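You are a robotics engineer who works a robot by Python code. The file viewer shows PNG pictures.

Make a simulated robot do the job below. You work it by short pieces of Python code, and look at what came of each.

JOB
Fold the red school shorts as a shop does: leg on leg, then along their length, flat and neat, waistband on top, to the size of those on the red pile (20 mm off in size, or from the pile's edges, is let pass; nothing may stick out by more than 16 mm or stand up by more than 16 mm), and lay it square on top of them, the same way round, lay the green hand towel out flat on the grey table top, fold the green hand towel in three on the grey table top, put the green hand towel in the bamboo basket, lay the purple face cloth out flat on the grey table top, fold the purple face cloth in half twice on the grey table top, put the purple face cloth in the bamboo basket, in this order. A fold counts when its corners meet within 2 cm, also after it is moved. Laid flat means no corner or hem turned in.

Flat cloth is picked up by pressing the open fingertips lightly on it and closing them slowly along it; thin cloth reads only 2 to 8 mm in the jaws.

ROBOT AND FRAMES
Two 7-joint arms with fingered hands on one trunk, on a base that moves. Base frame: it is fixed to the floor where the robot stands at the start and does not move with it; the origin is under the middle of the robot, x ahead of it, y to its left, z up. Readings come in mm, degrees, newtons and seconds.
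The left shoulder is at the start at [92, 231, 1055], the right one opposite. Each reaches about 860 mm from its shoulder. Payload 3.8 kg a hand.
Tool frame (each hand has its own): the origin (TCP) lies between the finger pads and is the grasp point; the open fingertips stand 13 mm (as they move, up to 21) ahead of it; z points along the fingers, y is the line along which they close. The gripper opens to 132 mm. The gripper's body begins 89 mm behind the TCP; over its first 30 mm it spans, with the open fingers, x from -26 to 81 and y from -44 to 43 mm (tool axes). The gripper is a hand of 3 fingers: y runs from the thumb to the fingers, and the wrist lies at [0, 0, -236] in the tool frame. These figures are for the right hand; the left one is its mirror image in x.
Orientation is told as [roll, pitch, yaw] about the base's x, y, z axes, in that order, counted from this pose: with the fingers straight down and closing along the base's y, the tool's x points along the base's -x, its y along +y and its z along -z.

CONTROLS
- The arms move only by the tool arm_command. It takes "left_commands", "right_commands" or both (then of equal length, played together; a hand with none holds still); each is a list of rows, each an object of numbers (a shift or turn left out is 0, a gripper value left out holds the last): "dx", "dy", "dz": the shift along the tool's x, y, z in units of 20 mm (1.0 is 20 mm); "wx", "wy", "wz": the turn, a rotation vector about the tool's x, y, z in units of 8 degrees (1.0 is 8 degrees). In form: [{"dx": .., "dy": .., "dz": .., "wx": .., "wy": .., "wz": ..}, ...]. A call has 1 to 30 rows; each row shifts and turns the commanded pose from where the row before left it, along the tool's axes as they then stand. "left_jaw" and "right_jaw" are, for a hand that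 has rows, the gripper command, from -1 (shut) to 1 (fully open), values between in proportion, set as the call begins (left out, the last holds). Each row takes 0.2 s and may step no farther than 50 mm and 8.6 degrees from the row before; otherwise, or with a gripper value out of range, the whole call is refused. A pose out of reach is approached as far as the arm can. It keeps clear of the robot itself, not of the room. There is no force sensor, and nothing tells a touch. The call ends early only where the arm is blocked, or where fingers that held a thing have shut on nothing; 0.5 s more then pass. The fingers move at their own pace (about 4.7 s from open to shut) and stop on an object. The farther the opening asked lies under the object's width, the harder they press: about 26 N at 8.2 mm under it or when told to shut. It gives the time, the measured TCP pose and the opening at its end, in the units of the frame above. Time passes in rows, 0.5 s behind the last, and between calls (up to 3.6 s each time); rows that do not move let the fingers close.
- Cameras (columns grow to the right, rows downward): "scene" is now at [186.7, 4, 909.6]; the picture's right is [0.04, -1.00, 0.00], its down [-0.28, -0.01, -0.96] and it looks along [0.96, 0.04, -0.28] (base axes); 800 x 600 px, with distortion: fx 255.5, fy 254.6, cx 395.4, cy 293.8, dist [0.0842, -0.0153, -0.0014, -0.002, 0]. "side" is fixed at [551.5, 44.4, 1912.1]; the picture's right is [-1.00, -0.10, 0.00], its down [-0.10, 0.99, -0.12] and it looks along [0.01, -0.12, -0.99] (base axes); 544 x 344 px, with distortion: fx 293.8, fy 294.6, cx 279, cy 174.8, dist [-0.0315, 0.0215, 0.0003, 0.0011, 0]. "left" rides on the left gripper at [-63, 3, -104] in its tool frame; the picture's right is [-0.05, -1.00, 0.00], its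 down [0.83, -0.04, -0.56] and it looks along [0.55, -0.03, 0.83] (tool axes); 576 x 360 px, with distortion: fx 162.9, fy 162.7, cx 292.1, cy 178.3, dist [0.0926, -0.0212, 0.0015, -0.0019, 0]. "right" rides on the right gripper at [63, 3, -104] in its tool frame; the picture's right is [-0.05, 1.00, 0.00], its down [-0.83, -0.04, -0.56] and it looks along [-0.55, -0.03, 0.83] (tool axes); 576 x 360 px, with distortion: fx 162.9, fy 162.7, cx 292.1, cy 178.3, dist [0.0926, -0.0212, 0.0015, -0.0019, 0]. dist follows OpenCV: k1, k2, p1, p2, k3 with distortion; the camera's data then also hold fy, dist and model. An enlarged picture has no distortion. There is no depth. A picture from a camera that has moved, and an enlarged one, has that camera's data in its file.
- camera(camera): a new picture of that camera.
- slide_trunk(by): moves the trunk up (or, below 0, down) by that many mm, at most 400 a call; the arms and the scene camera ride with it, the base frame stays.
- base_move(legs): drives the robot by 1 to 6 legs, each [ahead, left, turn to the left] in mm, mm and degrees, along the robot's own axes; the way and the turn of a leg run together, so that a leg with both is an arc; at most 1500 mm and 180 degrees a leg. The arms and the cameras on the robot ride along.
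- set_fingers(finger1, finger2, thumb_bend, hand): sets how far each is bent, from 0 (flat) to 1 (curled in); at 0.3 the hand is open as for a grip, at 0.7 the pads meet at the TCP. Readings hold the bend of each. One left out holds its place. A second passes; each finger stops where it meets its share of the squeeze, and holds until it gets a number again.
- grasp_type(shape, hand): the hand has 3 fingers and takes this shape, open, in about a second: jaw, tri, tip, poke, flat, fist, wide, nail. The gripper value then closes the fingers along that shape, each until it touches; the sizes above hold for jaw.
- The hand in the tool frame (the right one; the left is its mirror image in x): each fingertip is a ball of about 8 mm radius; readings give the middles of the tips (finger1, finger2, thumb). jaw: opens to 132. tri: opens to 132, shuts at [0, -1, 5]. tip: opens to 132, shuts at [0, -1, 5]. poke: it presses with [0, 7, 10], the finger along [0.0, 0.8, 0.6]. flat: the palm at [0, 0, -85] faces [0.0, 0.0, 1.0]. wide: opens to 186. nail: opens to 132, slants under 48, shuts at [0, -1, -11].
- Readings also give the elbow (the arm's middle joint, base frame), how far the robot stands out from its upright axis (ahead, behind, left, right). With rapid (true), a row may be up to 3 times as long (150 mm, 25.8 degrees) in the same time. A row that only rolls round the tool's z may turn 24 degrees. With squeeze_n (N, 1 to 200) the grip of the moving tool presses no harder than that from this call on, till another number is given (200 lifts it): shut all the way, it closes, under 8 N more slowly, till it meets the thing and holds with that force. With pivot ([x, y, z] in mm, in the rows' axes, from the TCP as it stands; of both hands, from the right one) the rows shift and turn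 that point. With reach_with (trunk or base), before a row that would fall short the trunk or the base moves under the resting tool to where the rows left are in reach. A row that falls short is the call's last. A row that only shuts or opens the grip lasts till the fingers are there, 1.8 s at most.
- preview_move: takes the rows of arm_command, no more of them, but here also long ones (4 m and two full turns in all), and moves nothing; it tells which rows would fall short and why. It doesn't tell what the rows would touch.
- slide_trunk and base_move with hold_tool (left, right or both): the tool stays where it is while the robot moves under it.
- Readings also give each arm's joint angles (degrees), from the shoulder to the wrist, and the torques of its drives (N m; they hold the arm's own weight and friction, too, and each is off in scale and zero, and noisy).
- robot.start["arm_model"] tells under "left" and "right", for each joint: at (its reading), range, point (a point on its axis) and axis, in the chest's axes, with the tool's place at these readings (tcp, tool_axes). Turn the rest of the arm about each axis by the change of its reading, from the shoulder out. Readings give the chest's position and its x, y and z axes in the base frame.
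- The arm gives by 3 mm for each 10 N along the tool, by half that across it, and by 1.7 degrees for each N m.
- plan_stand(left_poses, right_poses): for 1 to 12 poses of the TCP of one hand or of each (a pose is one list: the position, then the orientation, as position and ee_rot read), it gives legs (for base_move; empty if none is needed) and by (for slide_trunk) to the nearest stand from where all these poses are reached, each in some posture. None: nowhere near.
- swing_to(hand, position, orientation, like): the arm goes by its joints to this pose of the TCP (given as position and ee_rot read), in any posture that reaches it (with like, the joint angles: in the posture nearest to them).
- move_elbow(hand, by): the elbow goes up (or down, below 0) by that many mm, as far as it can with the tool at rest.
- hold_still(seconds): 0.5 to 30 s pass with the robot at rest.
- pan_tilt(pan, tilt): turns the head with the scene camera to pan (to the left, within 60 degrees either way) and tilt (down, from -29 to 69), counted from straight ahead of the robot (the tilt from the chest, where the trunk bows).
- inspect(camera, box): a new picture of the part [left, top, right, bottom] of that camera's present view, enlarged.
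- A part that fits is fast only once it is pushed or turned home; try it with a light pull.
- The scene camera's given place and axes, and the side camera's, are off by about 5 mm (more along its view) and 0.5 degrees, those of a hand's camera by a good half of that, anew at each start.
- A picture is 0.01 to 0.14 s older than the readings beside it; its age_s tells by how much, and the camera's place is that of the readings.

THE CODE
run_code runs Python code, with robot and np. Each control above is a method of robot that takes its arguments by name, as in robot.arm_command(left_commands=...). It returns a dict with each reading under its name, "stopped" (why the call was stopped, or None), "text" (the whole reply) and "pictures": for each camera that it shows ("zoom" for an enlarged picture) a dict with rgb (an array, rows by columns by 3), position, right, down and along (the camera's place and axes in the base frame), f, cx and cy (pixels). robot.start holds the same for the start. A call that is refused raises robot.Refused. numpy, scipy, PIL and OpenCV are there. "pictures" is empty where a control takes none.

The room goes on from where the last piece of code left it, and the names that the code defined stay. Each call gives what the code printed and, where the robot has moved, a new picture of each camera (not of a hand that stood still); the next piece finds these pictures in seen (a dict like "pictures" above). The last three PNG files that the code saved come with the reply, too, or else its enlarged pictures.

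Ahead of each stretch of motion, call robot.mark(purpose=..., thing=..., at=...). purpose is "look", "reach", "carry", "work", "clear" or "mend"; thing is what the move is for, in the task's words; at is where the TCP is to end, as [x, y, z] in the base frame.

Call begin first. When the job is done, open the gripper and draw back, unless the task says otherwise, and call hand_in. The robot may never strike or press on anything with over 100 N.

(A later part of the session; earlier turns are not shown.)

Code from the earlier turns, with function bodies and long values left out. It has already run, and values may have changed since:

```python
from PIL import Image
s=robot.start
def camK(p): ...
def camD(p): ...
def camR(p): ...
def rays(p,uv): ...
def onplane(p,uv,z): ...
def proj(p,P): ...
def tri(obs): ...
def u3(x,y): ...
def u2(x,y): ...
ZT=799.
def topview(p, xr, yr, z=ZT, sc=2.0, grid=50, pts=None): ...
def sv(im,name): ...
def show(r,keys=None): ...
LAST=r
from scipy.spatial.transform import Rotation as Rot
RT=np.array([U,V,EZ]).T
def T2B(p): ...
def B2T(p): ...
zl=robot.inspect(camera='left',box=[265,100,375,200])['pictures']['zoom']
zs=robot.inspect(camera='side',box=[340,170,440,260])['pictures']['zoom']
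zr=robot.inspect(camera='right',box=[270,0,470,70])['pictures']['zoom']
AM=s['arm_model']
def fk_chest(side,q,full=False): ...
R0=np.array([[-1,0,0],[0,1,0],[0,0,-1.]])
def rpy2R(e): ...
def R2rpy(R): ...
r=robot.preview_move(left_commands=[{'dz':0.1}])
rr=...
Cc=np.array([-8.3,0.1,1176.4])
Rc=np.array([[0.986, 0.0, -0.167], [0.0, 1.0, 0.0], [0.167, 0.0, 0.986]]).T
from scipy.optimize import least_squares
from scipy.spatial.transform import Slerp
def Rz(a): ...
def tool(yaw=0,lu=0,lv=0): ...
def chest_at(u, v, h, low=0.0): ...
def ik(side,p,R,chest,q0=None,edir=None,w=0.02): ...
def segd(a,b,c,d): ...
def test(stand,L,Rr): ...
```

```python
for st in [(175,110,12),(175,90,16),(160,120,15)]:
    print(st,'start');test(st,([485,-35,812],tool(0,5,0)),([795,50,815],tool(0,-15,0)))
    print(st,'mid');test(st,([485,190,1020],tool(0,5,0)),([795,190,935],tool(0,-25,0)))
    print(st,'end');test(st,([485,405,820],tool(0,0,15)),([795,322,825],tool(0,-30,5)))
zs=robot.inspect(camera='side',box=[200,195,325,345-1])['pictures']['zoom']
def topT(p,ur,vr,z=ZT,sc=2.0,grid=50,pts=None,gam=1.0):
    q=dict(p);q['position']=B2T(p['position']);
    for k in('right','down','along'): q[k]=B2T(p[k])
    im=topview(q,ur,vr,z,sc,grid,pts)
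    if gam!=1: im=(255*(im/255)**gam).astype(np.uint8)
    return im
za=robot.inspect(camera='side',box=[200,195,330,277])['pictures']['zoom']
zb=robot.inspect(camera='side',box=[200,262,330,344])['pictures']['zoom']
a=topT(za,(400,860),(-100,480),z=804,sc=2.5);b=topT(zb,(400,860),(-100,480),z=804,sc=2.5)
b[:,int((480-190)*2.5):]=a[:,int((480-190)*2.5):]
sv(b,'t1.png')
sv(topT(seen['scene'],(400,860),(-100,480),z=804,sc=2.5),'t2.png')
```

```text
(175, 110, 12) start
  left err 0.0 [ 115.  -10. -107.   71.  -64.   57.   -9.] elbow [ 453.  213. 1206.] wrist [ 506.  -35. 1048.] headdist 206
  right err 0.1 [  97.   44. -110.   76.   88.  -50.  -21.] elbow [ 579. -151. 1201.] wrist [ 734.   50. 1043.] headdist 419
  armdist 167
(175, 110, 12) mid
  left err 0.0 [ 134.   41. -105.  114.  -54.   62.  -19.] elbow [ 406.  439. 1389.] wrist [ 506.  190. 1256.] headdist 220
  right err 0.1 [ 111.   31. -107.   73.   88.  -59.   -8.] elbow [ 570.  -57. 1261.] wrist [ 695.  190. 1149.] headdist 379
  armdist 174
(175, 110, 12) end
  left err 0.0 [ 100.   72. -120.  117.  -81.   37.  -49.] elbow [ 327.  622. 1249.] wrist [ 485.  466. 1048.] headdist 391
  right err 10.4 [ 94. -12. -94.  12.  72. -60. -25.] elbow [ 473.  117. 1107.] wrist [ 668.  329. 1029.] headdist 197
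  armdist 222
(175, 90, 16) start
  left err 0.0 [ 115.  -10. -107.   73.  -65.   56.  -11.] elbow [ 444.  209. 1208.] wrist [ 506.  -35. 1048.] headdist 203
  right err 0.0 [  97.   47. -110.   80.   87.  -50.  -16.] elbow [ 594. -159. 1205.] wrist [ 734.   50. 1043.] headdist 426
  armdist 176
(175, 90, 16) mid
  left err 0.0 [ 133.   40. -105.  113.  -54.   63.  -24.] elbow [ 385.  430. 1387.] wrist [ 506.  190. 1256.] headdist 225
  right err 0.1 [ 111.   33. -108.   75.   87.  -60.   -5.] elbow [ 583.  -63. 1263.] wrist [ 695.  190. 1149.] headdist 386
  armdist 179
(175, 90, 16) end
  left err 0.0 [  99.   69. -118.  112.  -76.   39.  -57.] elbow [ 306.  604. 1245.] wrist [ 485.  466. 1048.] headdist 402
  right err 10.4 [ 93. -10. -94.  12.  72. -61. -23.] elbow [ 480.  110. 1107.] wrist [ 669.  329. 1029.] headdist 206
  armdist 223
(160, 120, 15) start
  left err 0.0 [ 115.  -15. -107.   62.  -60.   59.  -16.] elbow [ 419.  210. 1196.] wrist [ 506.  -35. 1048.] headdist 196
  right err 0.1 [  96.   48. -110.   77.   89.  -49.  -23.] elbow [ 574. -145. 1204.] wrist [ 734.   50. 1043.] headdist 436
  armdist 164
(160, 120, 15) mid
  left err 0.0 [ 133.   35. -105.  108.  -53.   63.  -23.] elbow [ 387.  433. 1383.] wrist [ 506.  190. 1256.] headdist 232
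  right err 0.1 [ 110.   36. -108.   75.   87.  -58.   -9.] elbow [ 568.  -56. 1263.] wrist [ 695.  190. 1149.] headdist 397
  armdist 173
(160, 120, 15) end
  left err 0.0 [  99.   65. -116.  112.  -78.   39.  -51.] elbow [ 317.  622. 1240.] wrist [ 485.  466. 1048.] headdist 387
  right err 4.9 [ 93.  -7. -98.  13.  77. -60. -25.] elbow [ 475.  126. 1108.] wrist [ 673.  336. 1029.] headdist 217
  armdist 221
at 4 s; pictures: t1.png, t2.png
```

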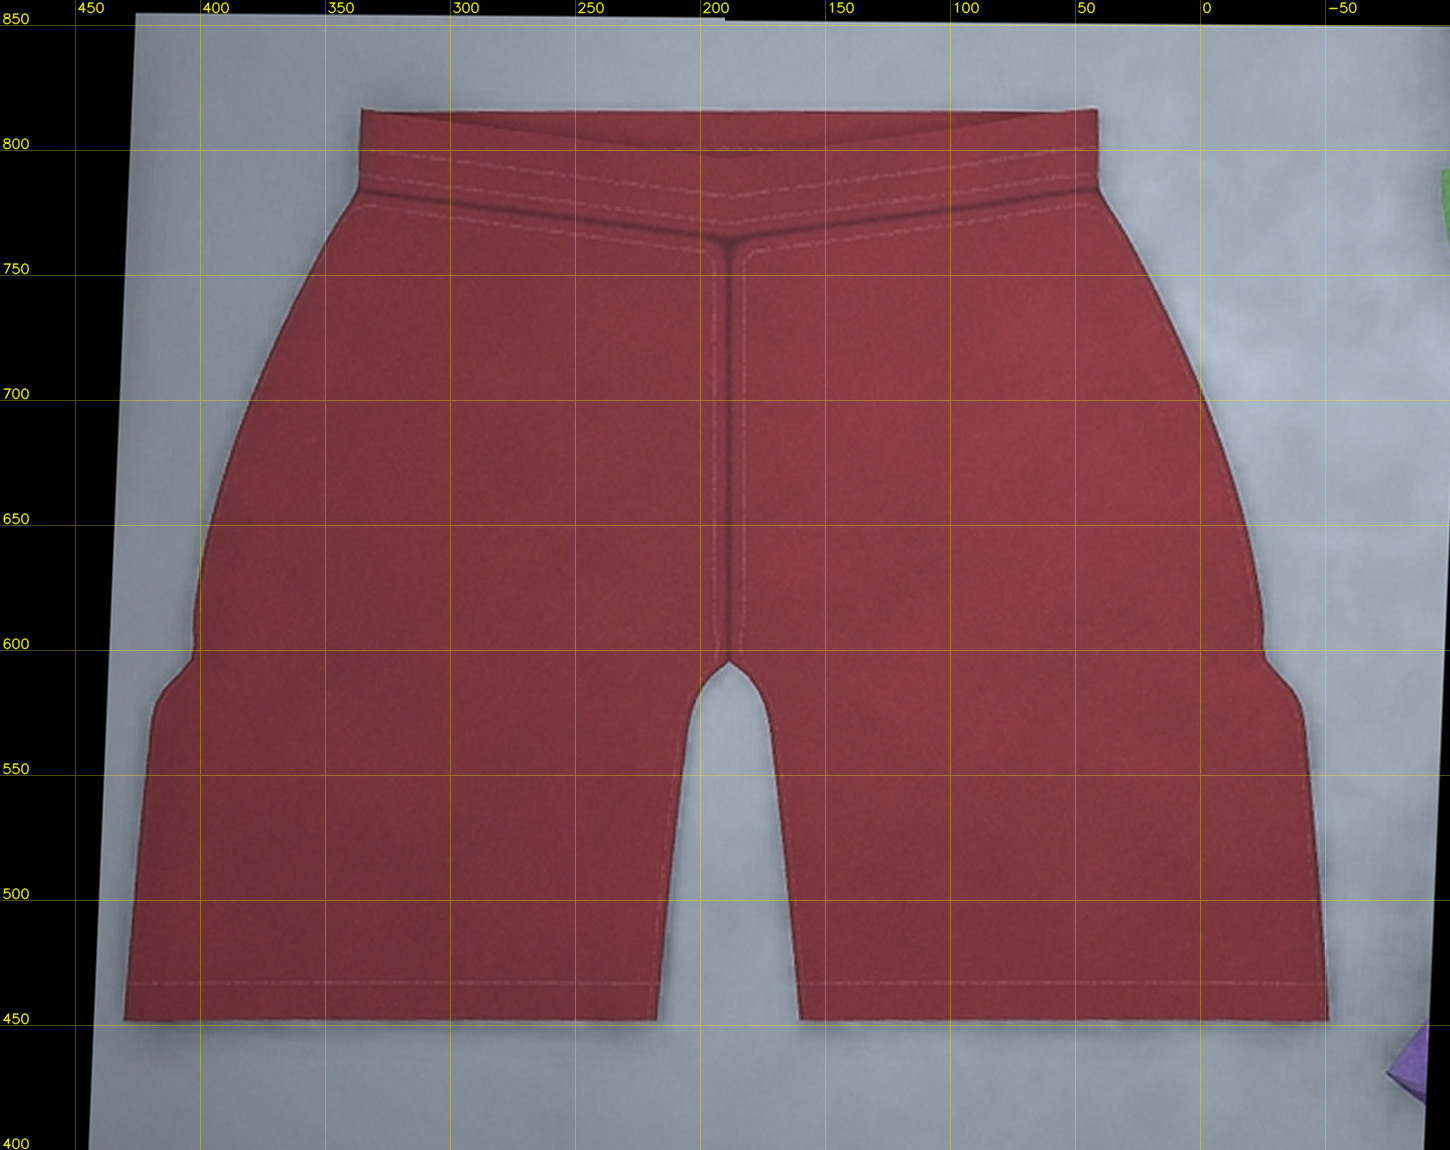

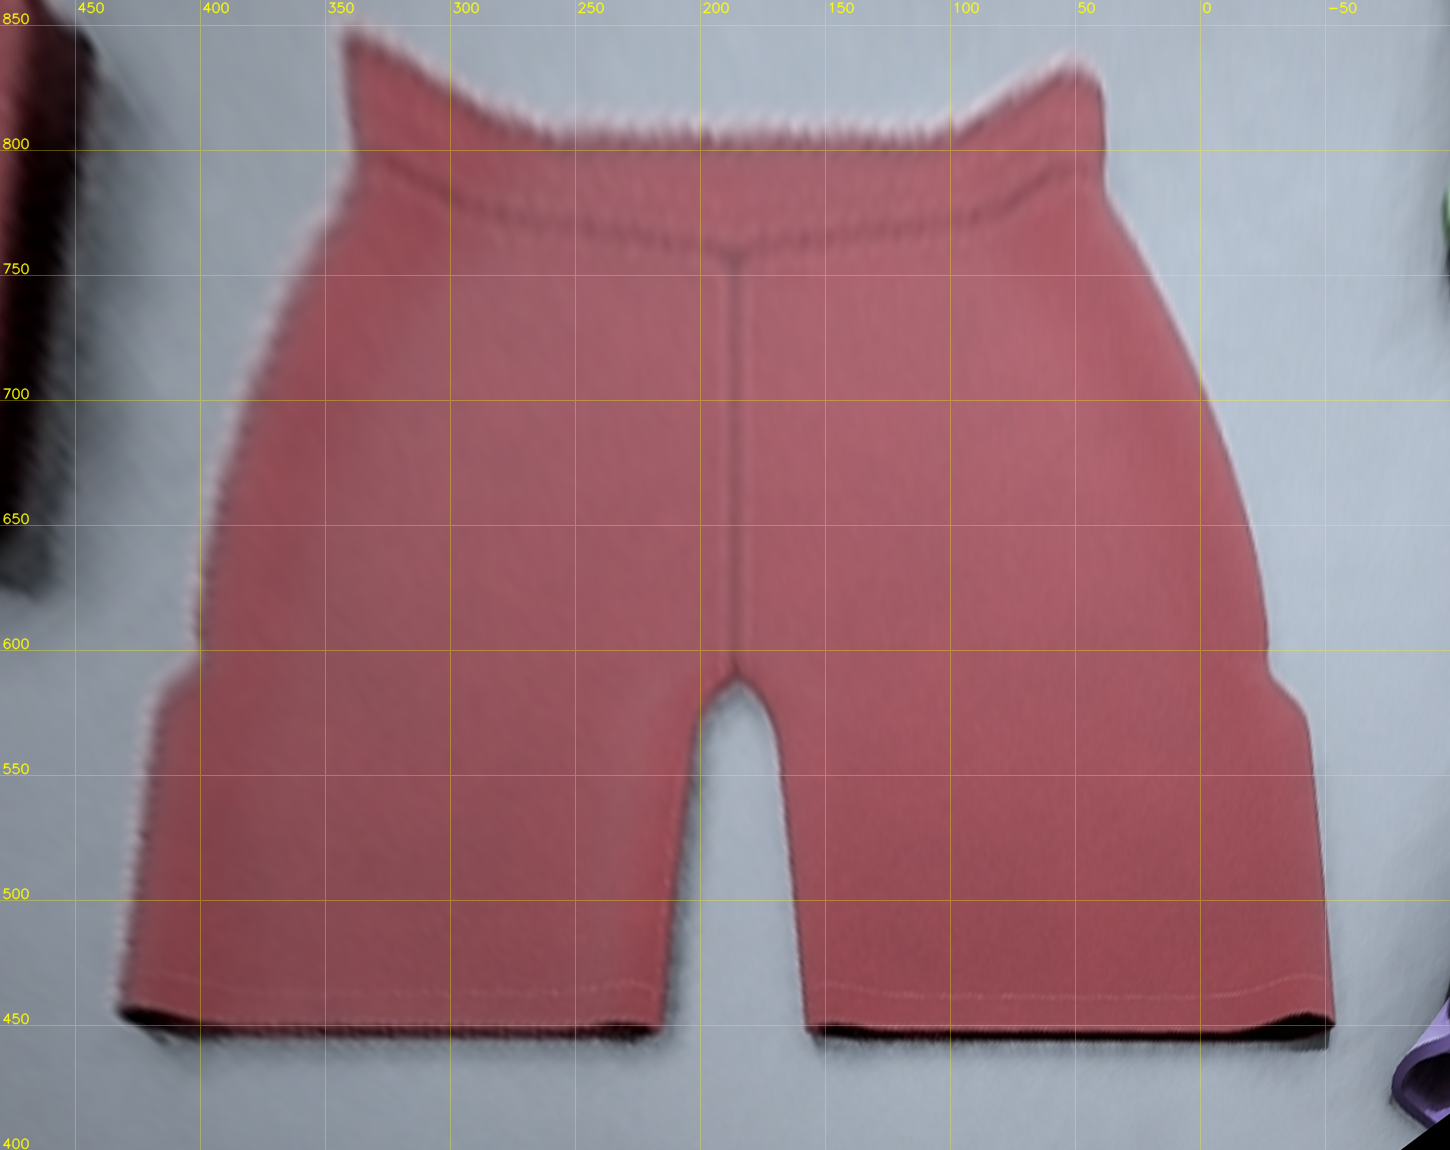

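```python
ST={}   # latest readings
CMD={}
FT=[]
def upd(r,reset=None):
    global ST
    for k,v in r.items():
        if k not in('pictures','text'): ST[k]=v
    for sd in('left','right'):
        if sd+'_fingertips' in r and sd+'_width' in r: FT.append((sd,r[sd+'_shape'],r[sd+'_width'],np.array(r[sd+'_fingertips'])))
    if reset:
        for sd in reset: CMD[sd]=meas(sd)
def meas(sd): return np.array(ST[sd+'_position'],float),rpy2R(ST[sd+'_ee_rot'])
def stat():
    for sd in('left','right'):
        p,R=meas(sd)
        e=(p-CMD[sd][0]) if sd in CMD else 0*p
        print(sd,'T',B2T(p),'rpyT',R2rpy(RT.T@R),'w',ST[sd+'_width'],'err',B2T(e),'elbow',B2T(ST[sd+'_elbow']).round(0),'q',np.round(ST[sd+'_joint angles']))
    x,y,h=ST['robot x, y, heading']; print('robot T',B2T([x,y,0])[:2],round(h-8,1),'chest z',ST['chest position'][2],'t',ST['time_s'],'stopped',ST['stopped'])
def goto_base(u,v,h,**kw):
    x,y,h0=ST['robot x, y, heading']
    d=Rz(-h0)@(T2B([u,v,0])-np.array([x,y,0])); th=np.radians(h+8-h0)
    if abs(th)>1e-4:
        M=np.array([[np.sin(th),-(1-np.cos(th))],[1-np.cos(th),np.sin(th)]])/th
        a=np.linalg.solve(M,d[:2])
    else: a=d[:2]
    r=robot.base_move(legs=[[float(a[0]),float(a[1]),float(np.degrees(th))]],**kw)
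    upd(r,reset=('left','right')); return r
def jaw(w): return float(np.clip(w/66.-1,-1,1))
def mkrows(start,poses):
    p,R=start; rows=[]
    for q,Q in poses:
        d=R.T@(q-p)/20; w=np.degrees(Rot.from_matrix(R.T@Q).as_rotvec())/8
        rows.append(dict(zip(('dx','dy','dz','wx','wy','wz'),[round(float(x),4) for x in np.r_[d,w]])))
        p,R=q,Q
    return rows
from scipy.interpolate import PchipInterpolator
def path(sd,wps,ns,smooth=True):
    """wps: list of (T-frame position, base R or None); ns: rows per leg"""
    p0,Rs=CMD[sd]; P=[p0];RR=[Rs]
    for p,R in wps:
        P.append(P[-1] if p is None else T2B(p));RR.append(RR[-1] if R is None else R)
    t=np.r_[0,np.cumsum(ns)]; tt=np.arange(1,t[-1]+1)
    P=np.array(P)
    pos=PchipInterpolator(t,B2T(P))(tt)@RT.T if (smooth and len(P)>2) else np.array([np.interp(tt,t,P[:,i]) for i in range(3)]).T
    ro=Slerp(t,Rot.from_matrix(np.array(RR)))(tt).as_matrix()
    return list(zip(pos,ro))
def run(L=None,R=None,lw=None,rw=None,preview=False,**kw):
    n=max(len(L) if L else 0,len(R) if R else 0)
    seq={}
    for sd,S in(('left',L),('right',R)):
        if S: seq[sd]=list(S)+[S[-1]]*(n-len(S))
    if preview:
        a={sd+'_commands':mkrows(CMD[sd],S) for sd,S in seq.items()}
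        for k in a:
            mx=max(np.linalg.norm([r['dx'],r['dy'],r['dz']])*20 for r in a[k]); mr=max(np.linalg.norm([r['wx'],r['wy'],r['wz']])*8 for r in a[k])
            print(k,len(a[k]),'rows, max step %.0f mm %.1f deg'%(mx,mr))
        if n>30:
            idx=np.unique(np.round(np.linspace(0,n-1,30)).astype(int))
            a={sd+'_commands':mkrows(CMD[sd],[S[i] for i in idx]) for sd,S in seq.items()}
        r=robot.preview_move(**a); print(r['text']); return r
    nch=int(np.ceil(n/30)); cuts=np.round(np.linspace(0,n,nch+1)).astype(int)
    for i0,i1 in zip(cuts[:-1],cuts[1:]):
        a={sd+'_commands':mkrows(CMD[sd],S[i0:i1]) for sd,S in seq.items()}
        if lw is not None and 'left' in seq: a['left_jaw']=jaw(lw)
        if rw is not None and 'right' in seq: a['right_jaw']=jaw(rw)
        r=robot.arm_command(**a,**kw); upd(r)
        if r['stopped']:
            print('STOPPED',r['stopped']); print(r['text'][:600])
            for sd in seq: CMD[sd]=meas(sd)
            return r
        for sd,S in seq.items(): CMD[sd]=S[i1-1]
    return r
def mark(purpose,thing,atT): robot.mark(purpose=purpose,thing=thing,at=[round(float(x),1) for x in T2B(atT)])
def zoom(cam,box): return robot.inspect(camera=cam,box=[int(round(b)) for b in box])['pictures']['zoom']
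upd(LAST,reset=('left','right'))
mark('reach','red school shorts',[485,-40,812])
r=goto_base(195,125,15); stat()
r=robot.pan_tilt(pan=-12,tilt=40); upd(r)
print(ST['stands out'])
```

```text
left T [ 475.   368.7 1219.8] rpyT [-0.2 -0.6 15.1] w 131.9 err [0. 0. 0.] elbow [ 350.  602. 1314.] q [109.  63. -48. 110. -58. 115.  -8.]
right T [ 488.5   82.4 1286.4] rpyT [ 0.4  0.  15.6] w 131.9 err [0. 0. 0.] elbow [ 543. -174. 1376.] q [ 124.   61.  -51.  107.  135. -115.    1.]
robot T [193.5 129.9] 15.5 chest z 1176.5 t 6.0 stopped None
[420.0, 280.0, 480.0, 460.0]
at 8 s; pictures: scene, right, left, side
```

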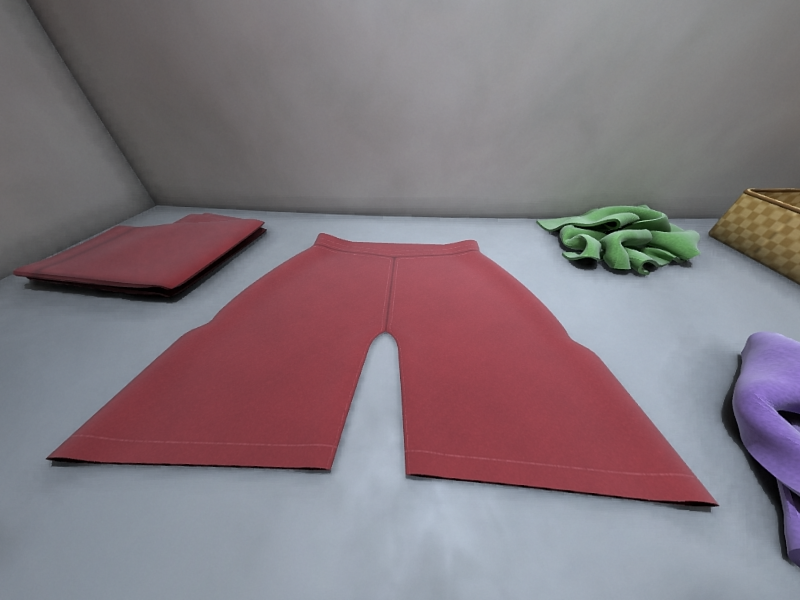

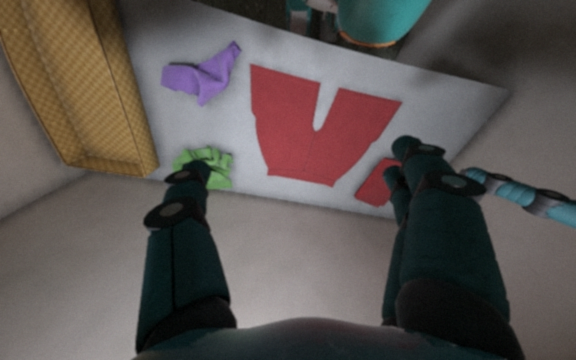

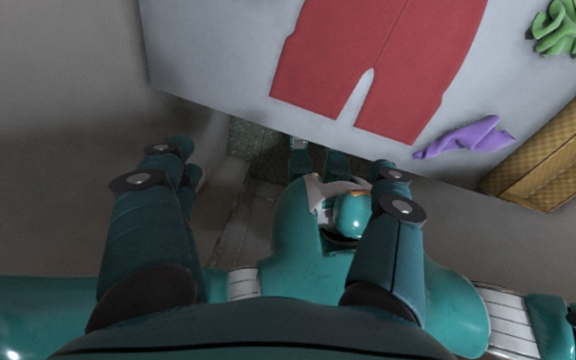

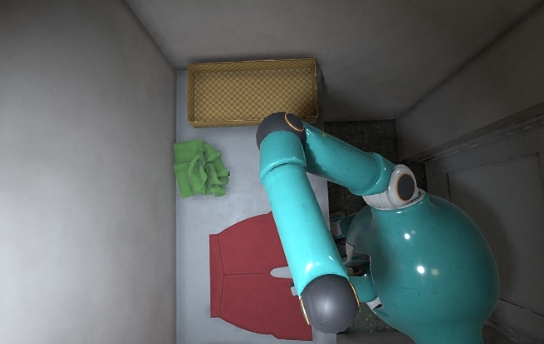

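```python
S2=dict(seen)
Zp=zoom('scene',[0,190,280,320]); sv(Zp['rgb'],'z1.png')
sv(topT(Zp,(600,950),(400,750),z=826,sc=3,gam=.8),'t1.png')
sv(topT(seen['scene'],(400,860),(-100,480),z=804,sc=2.5),'t2.png')
Lp=path('left',[([480,250,1080],tool(8,0,0)),([480,-33,850],tool(0,0,0))],[7,13])
Rp=path('right',[([720,65,1100],tool(6,-5,0)),([796,57,855],tool(0,0,0))],[9,11])
r=run(Lp,Rp,preview=True)
```

```text
left_commands 20 rows, max step 30 mm 1.0 deg
right_commands 20 rows, max step 39 mm 1.2 deg
every row is in reach
left fingertips at the last pose, as now bent (base frame): [[482.0, 109.0, 845.0], [458.0, 106.0, 845.0], [490.0, -40.0, 846.0]]
right fingertips at the last pose, as now bent (base frame): [[759.0, 239.0, 850.0], [783.0, 243.0, 850.0], [792.0, 93.0, 851.0]]
at 8 s; pictures: scene, side, z1.png, t1.png, t2.png
```

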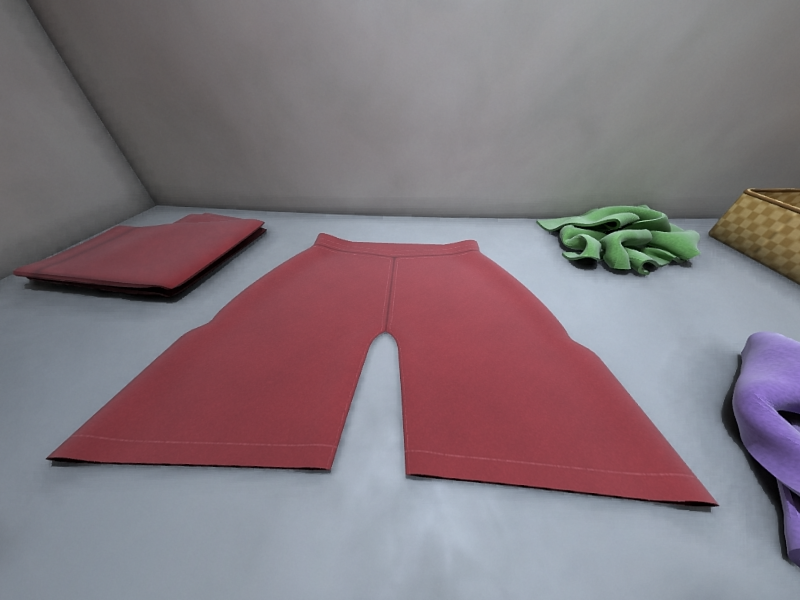

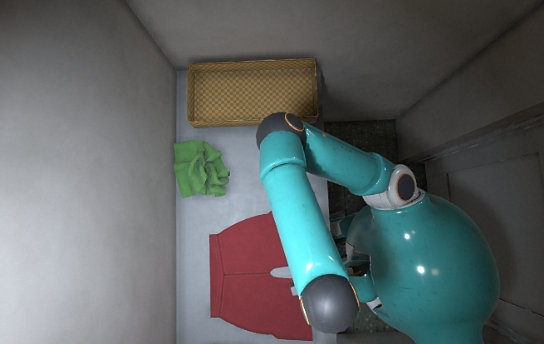

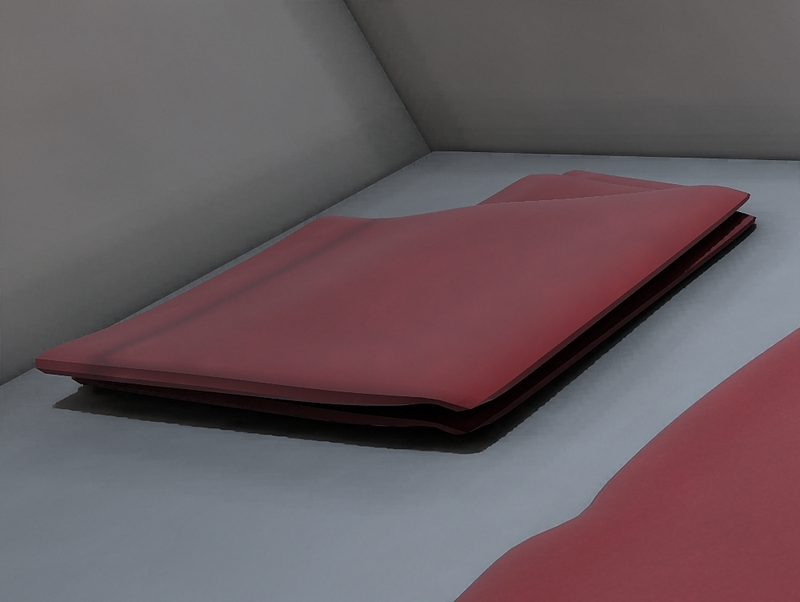

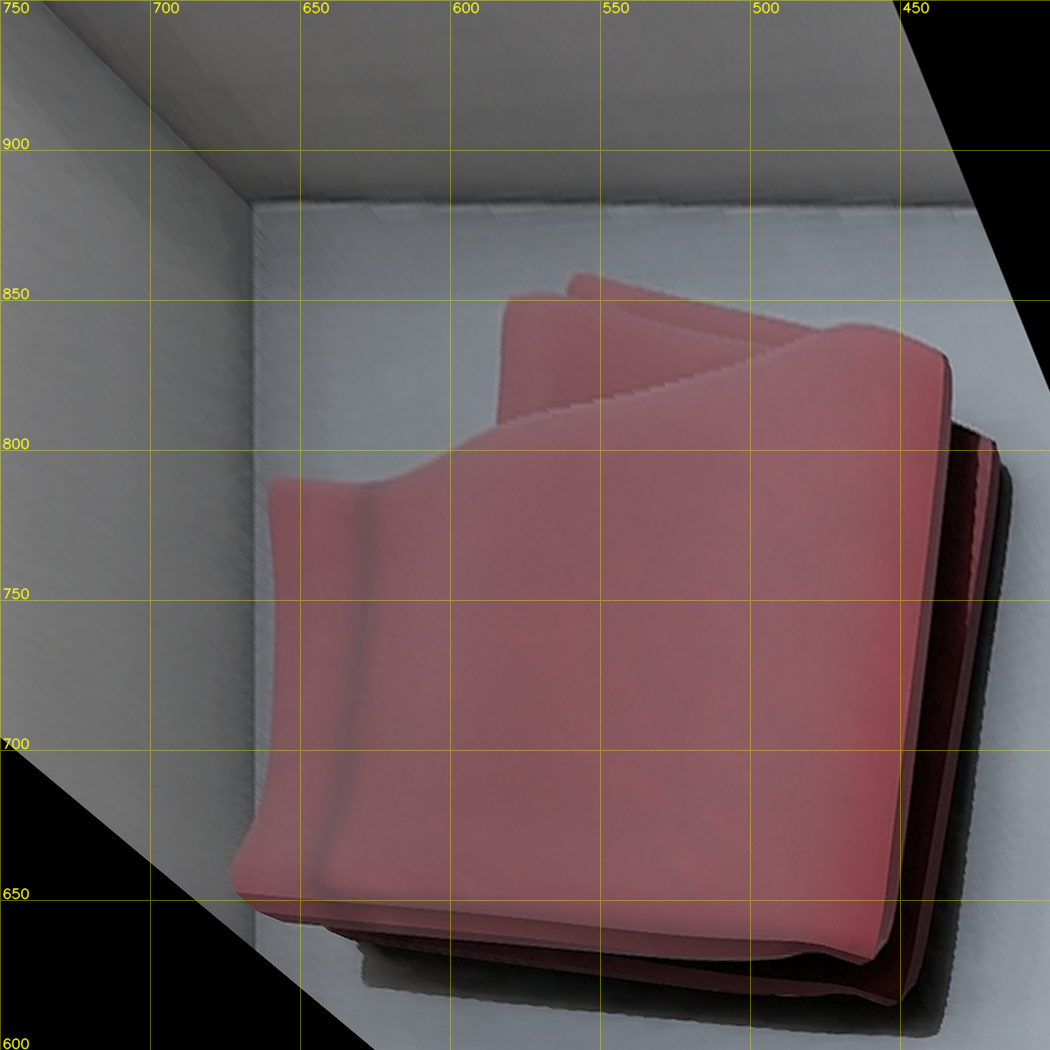

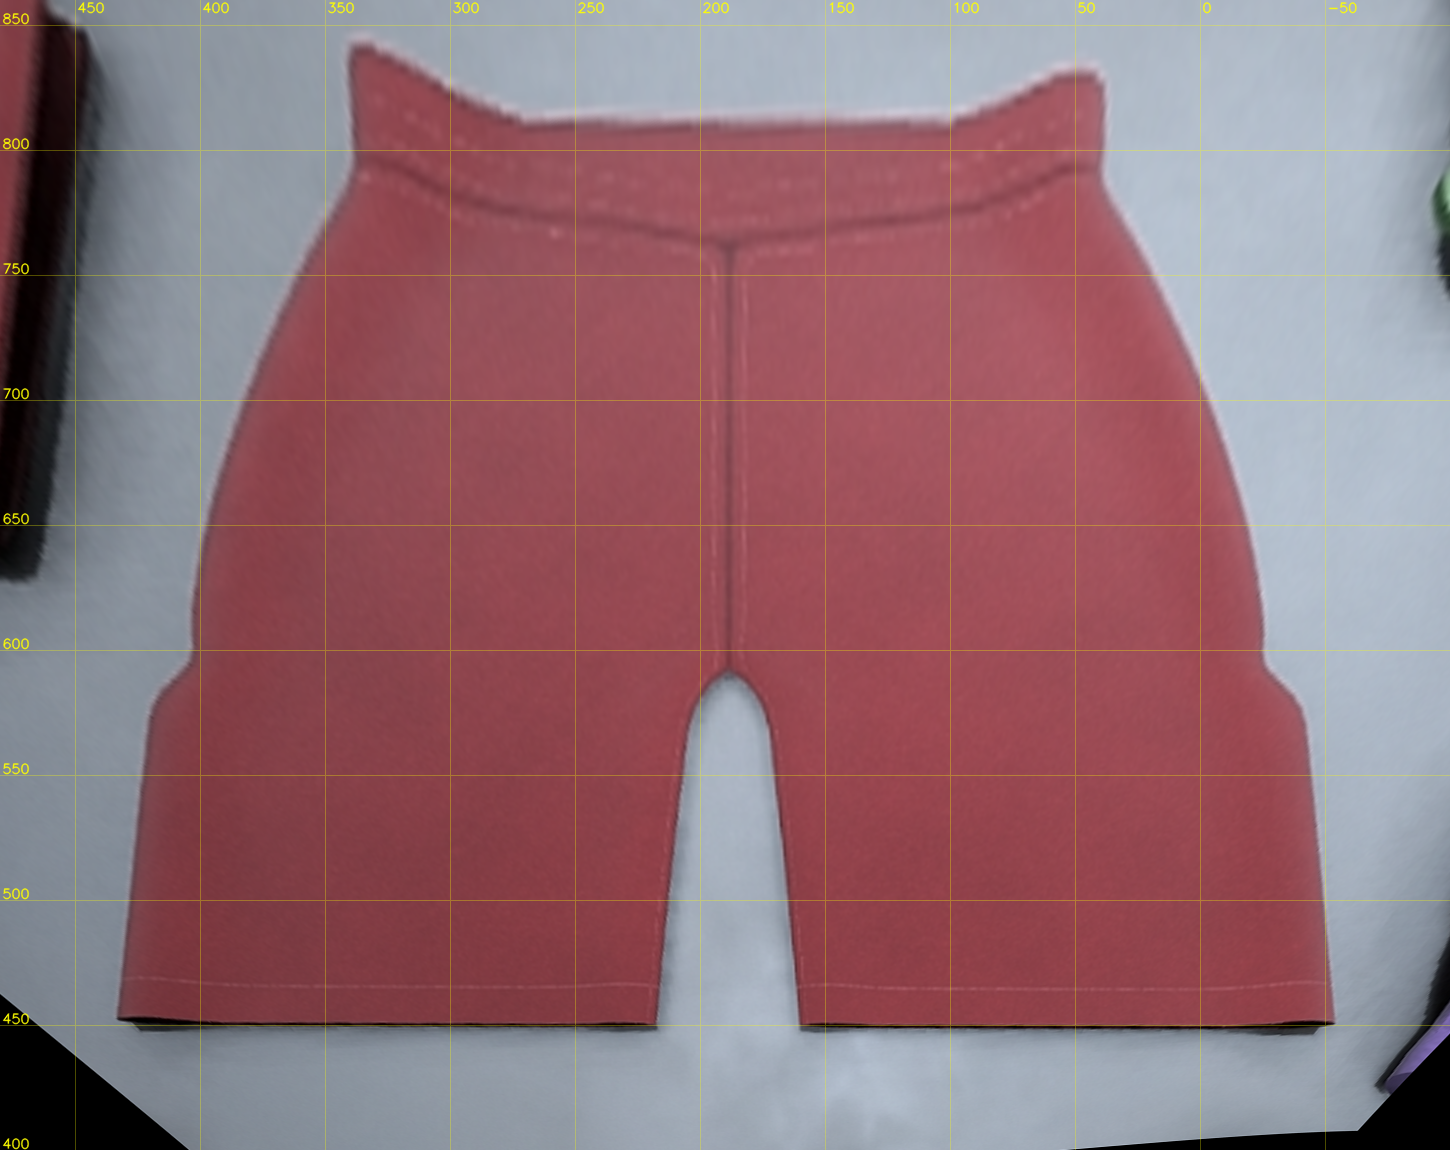

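```python
mark('reach','red school shorts',[480,-33,815])
Lp=path('left',[([480,250,1080],tool(8,0,0)),([480,-33,840],tool(0,0,0))],[7,13])
Rp=path('right',[([720,65,1100],tool(6,-5,0)),([796,57,845],tool(0,0,0))],[9,11])
r=run(Lp,Rp,lw=42,rw=42); stat()
print(ST['left_fingertips'],ST['right_fingertips'],ST['left_joint torques'],ST['right_joint torques'])
```

```text
left T [480.5 -32.5 840.2] rpyT [-0.1  0.  -0.1] w 41.8 err [0.5 0.5 0.2] elbow [ 464.  257. 1154.] q [102. -11. -88.  77. -93.  75.   3.]
right T [797.1  57.6 844.7] rpyT [ 0.  -0.3  0.3] w 41.2 err [ 1.1  0.6 -0.3] elbow [ 603. -154. 1168.] q [ 86.  49. -86.  70.  94. -72. -37.]
robot T [193.6 130. ] 15.5 chest z 1176.9 t 12.2 stopped None
[[-11.6, 28.9, 4.8], [11.8, 29.0, 5.5], [0.1, -30.9, 3.8]] [[12.1, 29.2, 5.4], [-12.1, 30.1, 5.4], [0.5, -29.8, 3.5]] [11.76, 3.66, 5.26, 0.27, -0.18, 0.06, 0.02] [16.77, 6.12, 6.25, -1.03, 0.04, 0.07, 0.03]
at 12 s; pictures: scene, right, left, side
```

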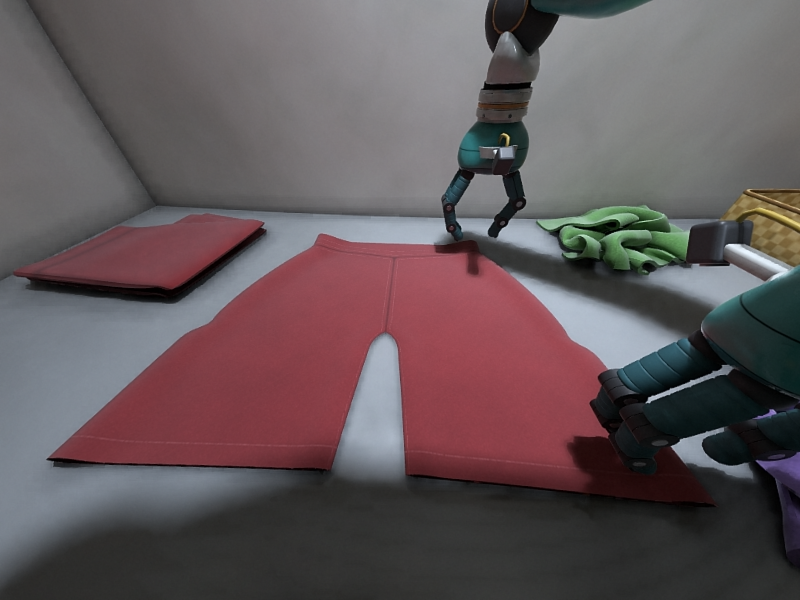

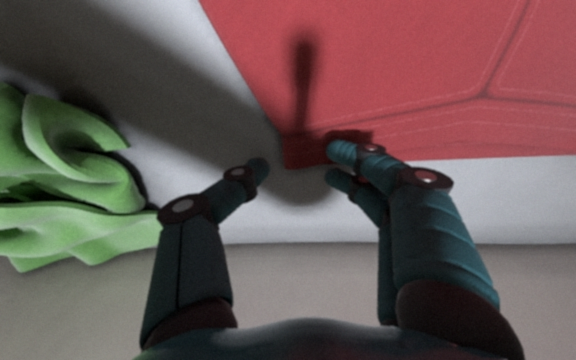

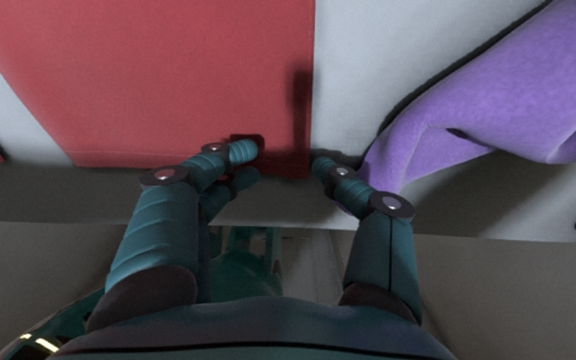

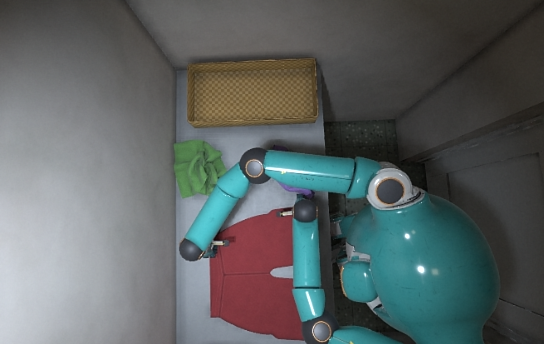

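```python
def tipsT(sd):
    p,R=meas(sd); return B2T(p+np.array(ST[sd+'_fingertips'])@R.T)
zl=zoom('left',[200,80,400,220]); zr=zoom('right',[200,80,400,220])
a=topT(zl,(420,560),(-110,50),z=802,sc=4,grid=20,pts=tipsT('left'))
b=topT(zr,(720,860),(-20,140),z=808,sc=4,grid=20,pts=tipsT('right'))
sv(np.hstack([a,b]),'t1.png')
sv(np.hstack([zl['rgb'],zr['rgb']]),'z1.png')
print(tipsT('left'),tipsT('right'))
```

```text
[[492.1  -3.6 835.3]
 [468.7  -3.5 834.6]
 [480.3 -63.4 836.5]] [[784.9  86.8 839.2]
 [809.   87.8 839.4]
 [796.8  27.8 841.2]]
at 12 s; pictures: t1.png, z1.png
```

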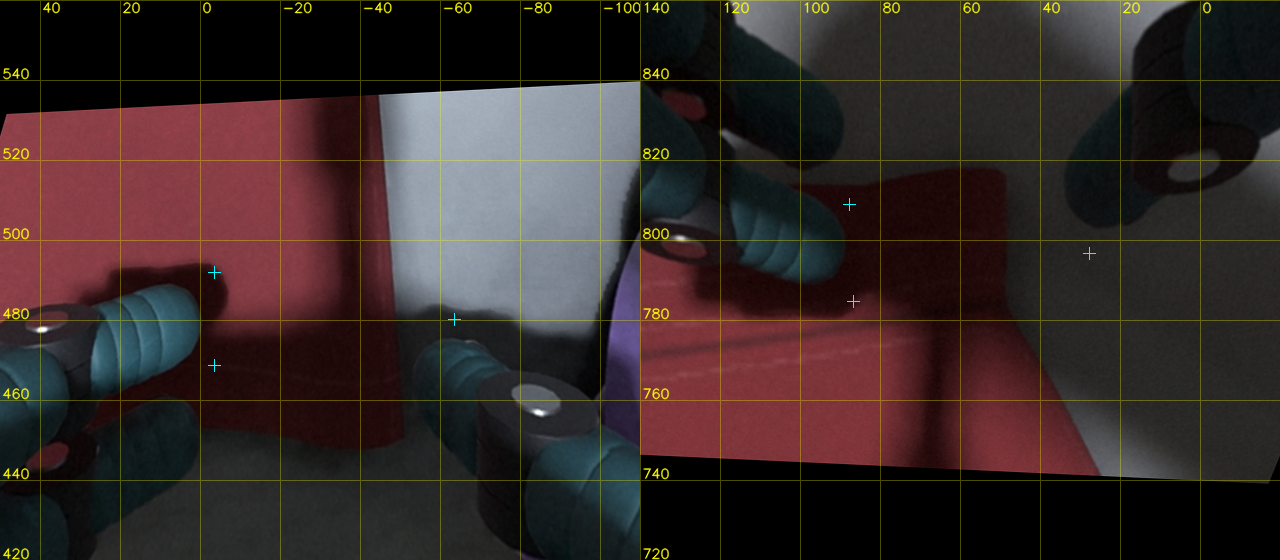

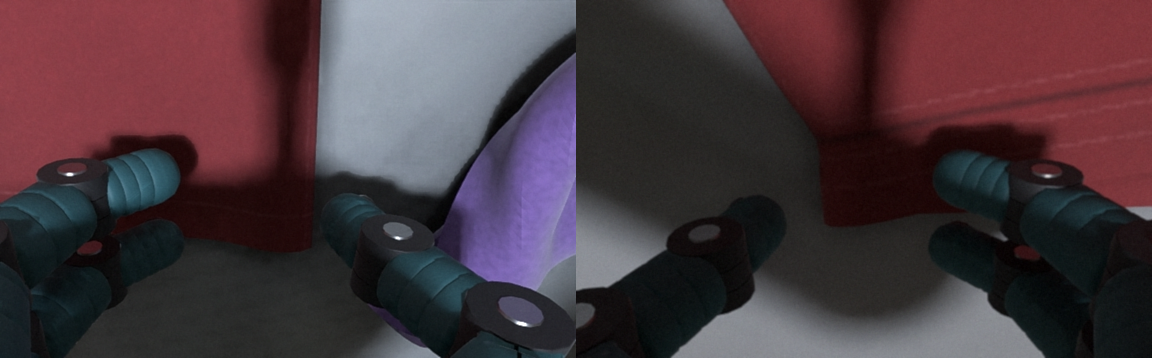

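```python
def tq(): print('tq',ST['left_joint torques'],ST['right_joint torques'],'\n tips',ST['left_fingertips'],ST['right_fingertips'])
Lp=path('left',[([480,-31,820],None),([480,-31,812],None)],[2,3])
Rp=path('right',[([793,63,820],None),([793,63,812],None)],[2,3])
r=run(Lp,Rp); stat(); tq()
zl=zoom('left',[220,100,380,200]); zr=zoom('right',[220,100,380,200])
sv(np.hstack([zl['rgb'],zr['rgb']]),'z1.png')
sv(np.hstack([zoom('scene',[420,200,540,290])['rgb'],zoom('scene',[580,400,780,550])['rgb']]),'z2.png')
```

```text
left T [479.8 -30.4 817.7] rpyT [ 0.3 -0.1  0. ] w 42.7 err [-0.2  0.6  5.7] elbow [ 461.  253. 1141.] q [100. -12. -90.  75. -94.  74.   2.]
right T [793.8  65.4 816.7] rpyT [ 0.6 -0.4  0.3] w 42.4 err [0.8 2.4 4.7] elbow [ 603. -146. 1150.] q [ 84.  47. -86.  68.  92. -70. -37.]
robot T [193.6 130.1] 15.5 chest z 1176.9 t 13.6 stopped None
tq [8.59, 1.02, 1.87, 0.15, 0.1, -0.45, 0.01] [12.19, 4.72, 3.47, -0.61, -0.04, 0.12, 0.02] 
 tips [[-11.6, 28.4, 3.7], [11.8, 27.5, 3.9], [0.1, -30.9, 3.8]] [[12.0, 27.1, 4.4], [-11.7, 27.3, 3.4], [0.5, -29.8, 3.5]]
at 14 s; pictures: scene, right, left, side, z1.png, z2.png
```

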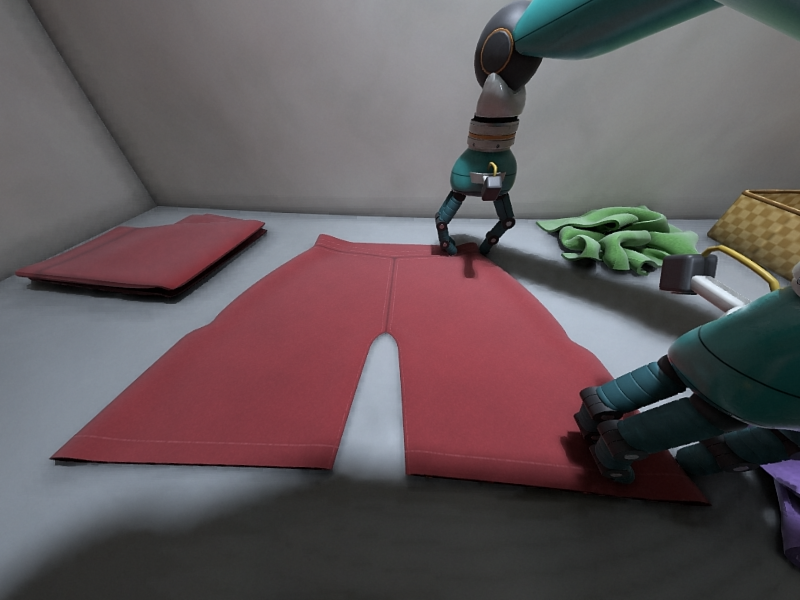

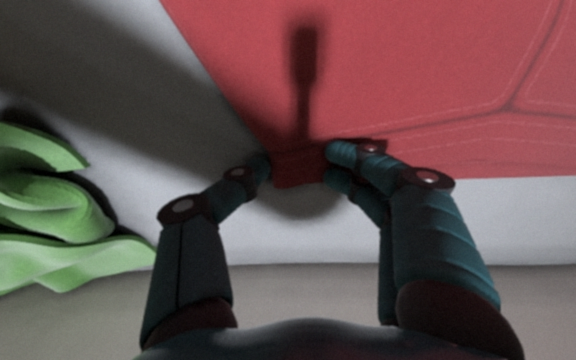

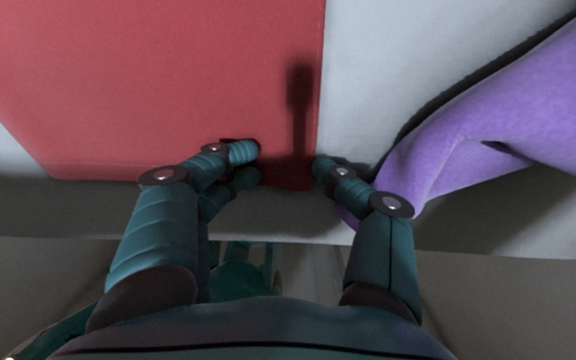

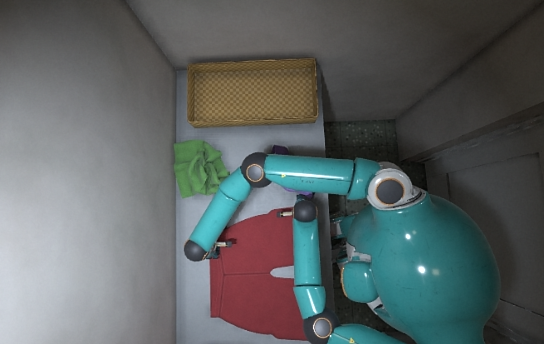

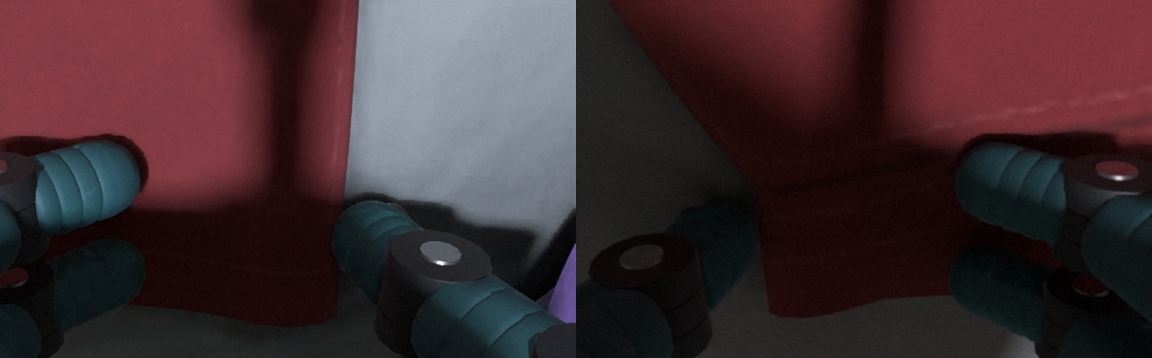

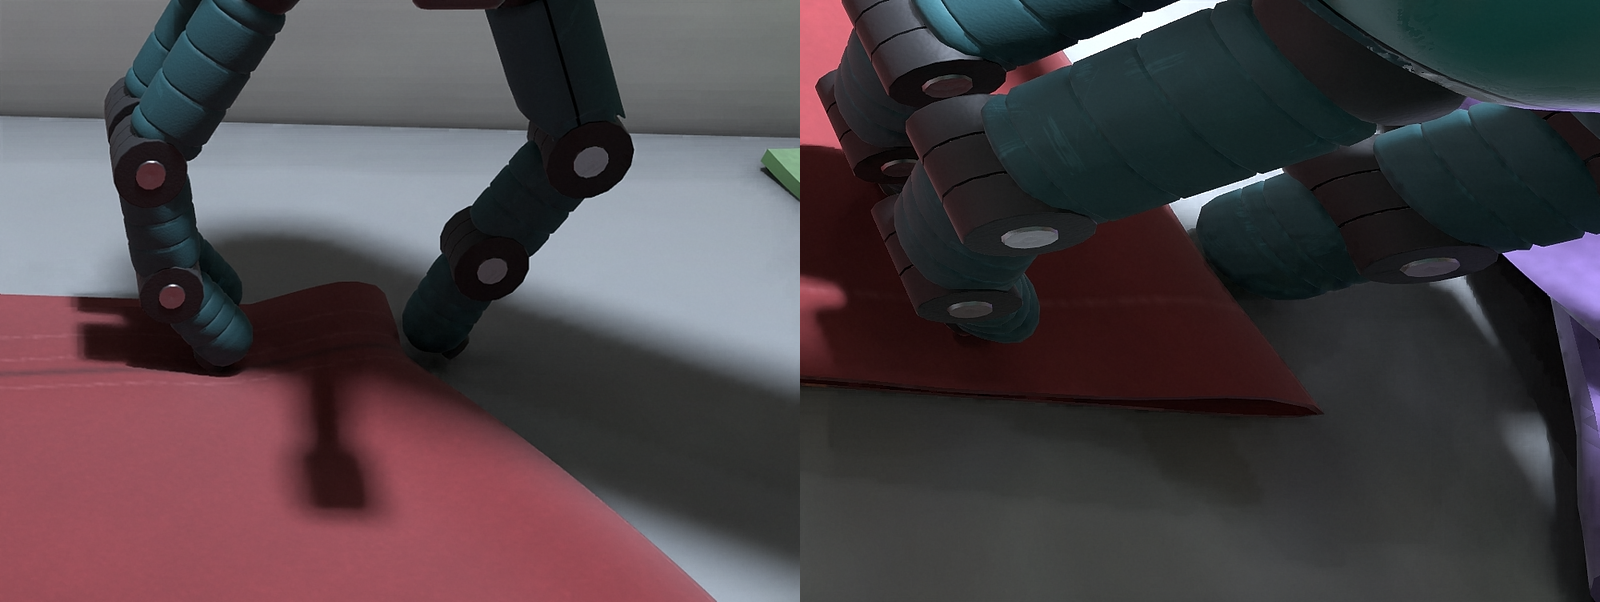

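```python
Lp=path('left',[([480,-31,813],tool(0,0,-6))],[2])
Rp=path('right',[([793,63,812.5],tool(0,0,-6))],[2])
r=run(Lp,Rp); stat(); tq()
Lp=path('left',[([480,-15,814],tool(0,0,-11)),(None,None)],[8,3],smooth=False)
Rp=path('right',[([793,79,813.5],tool(0,0,-11)),(None,None)],[8,3],smooth=False)
r=run(Lp,Rp,lw=0,rw=0); stat(); tq()
def both(boxL=[220,100,380,200],boxR=None,name='z1.png'):
    sv(np.hstack([zoom('left',boxL)['rgb'],zoom('right',boxR or boxL)['rgb']]),name)
def szoom(PT,half=60,cam='scene'):
    p=seen[cam] if cam in seen else robot.camera(camera=cam)['pictures'][cam]
    p=robot.camera(camera=cam)['pictures'][cam]
    c=proj(p,T2B(PT))[0]; H,W=p['rgb'].shape[:2]; hh=half*H/W
    c=np.clip(c,[half,hh],[W-half,H-hh])
    return zoom(cam,[c[0]-half,c[1]-hh,c[0]+half,c[1]+hh])
def br(im,g=0.7): return (255*(im/255)**g).astype(np.uint8)
both()
sv(br(np.hstack([szoom(B2T(meas('right')[0]),55)['rgb'],szoom(B2T(meas('left')[0]),110)['rgb']])),'z2.png')
```

```text
left T [479.7 -33.1 818.6] rpyT [4.8 0.  0. ] w 43.0 err [-0.3 -2.1  5.6] elbow [ 453.  231. 1143.] q [102. -16. -90.  69. -92.  78.   0.]
right T [794.2  62.9 817.7] rpyT [ 5.3 -0.3  0. ] w 42.7 err [ 1.2 -0.1  5.2] elbow [ 599. -165. 1147.] q [ 81.  50. -84.  70.  94. -67. -39.]
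robot T [193.6 130. ] 15.5 chest z 1176.7 t 14.5 stopped None
tq [7.38, 2.9, 0.14, 0.0, 0.05, 0.84, 0.03] [12.66, 3.04, 3.78, -0.42, 0.13, 0.9, 0.02] 
 tips [[-11.4, 29.7, 5.6], [12.3, 29.6, 6.1], [0.5, -28.7, 2.1]] [[11.3, 30.8, 5.8], [-12.2, 31.5, 6.5], [0.0, -30.4, 3.2]]
left T [479.6 -16.5 818. ] rpyT [10.5  0.1 -0.1] w 8.4 err [-0.4 -1.5  4. ] elbow [ 448.  223. 1145.] q [103. -17. -91.  67. -90.  82.  -1.]
right T [794.5  80.1 818.3] rpyT [10.9 -0.3  0.1] w 0.2 err [1.5 1.1 4.8] elbow [ 597. -171. 1140.] q [ 80.  50. -81.  70.  96. -64. -41.]
robot T [193.6 130.1] 15.5 chest z 1176.9 t 17.4 stopped None
tq [9.36, 3.16, 1.95, -0.7, -0.05, 0.69, -0.01] [13.47, 4.33, 4.87, -1.04, 0.17, 0.29, -0.04] 
 tips [[-12.4, -6.9, 0.8], [11.5, -10.3, 1.1], [0.3, -19.2, 1.2]] [[11.6, 1.0, 4.1], [-11.8, 0.7, 5.1], [0.1, -12.7, 3.6]]
at 17 s; pictures: scene, right, left, side, z1.png, z2.png
```

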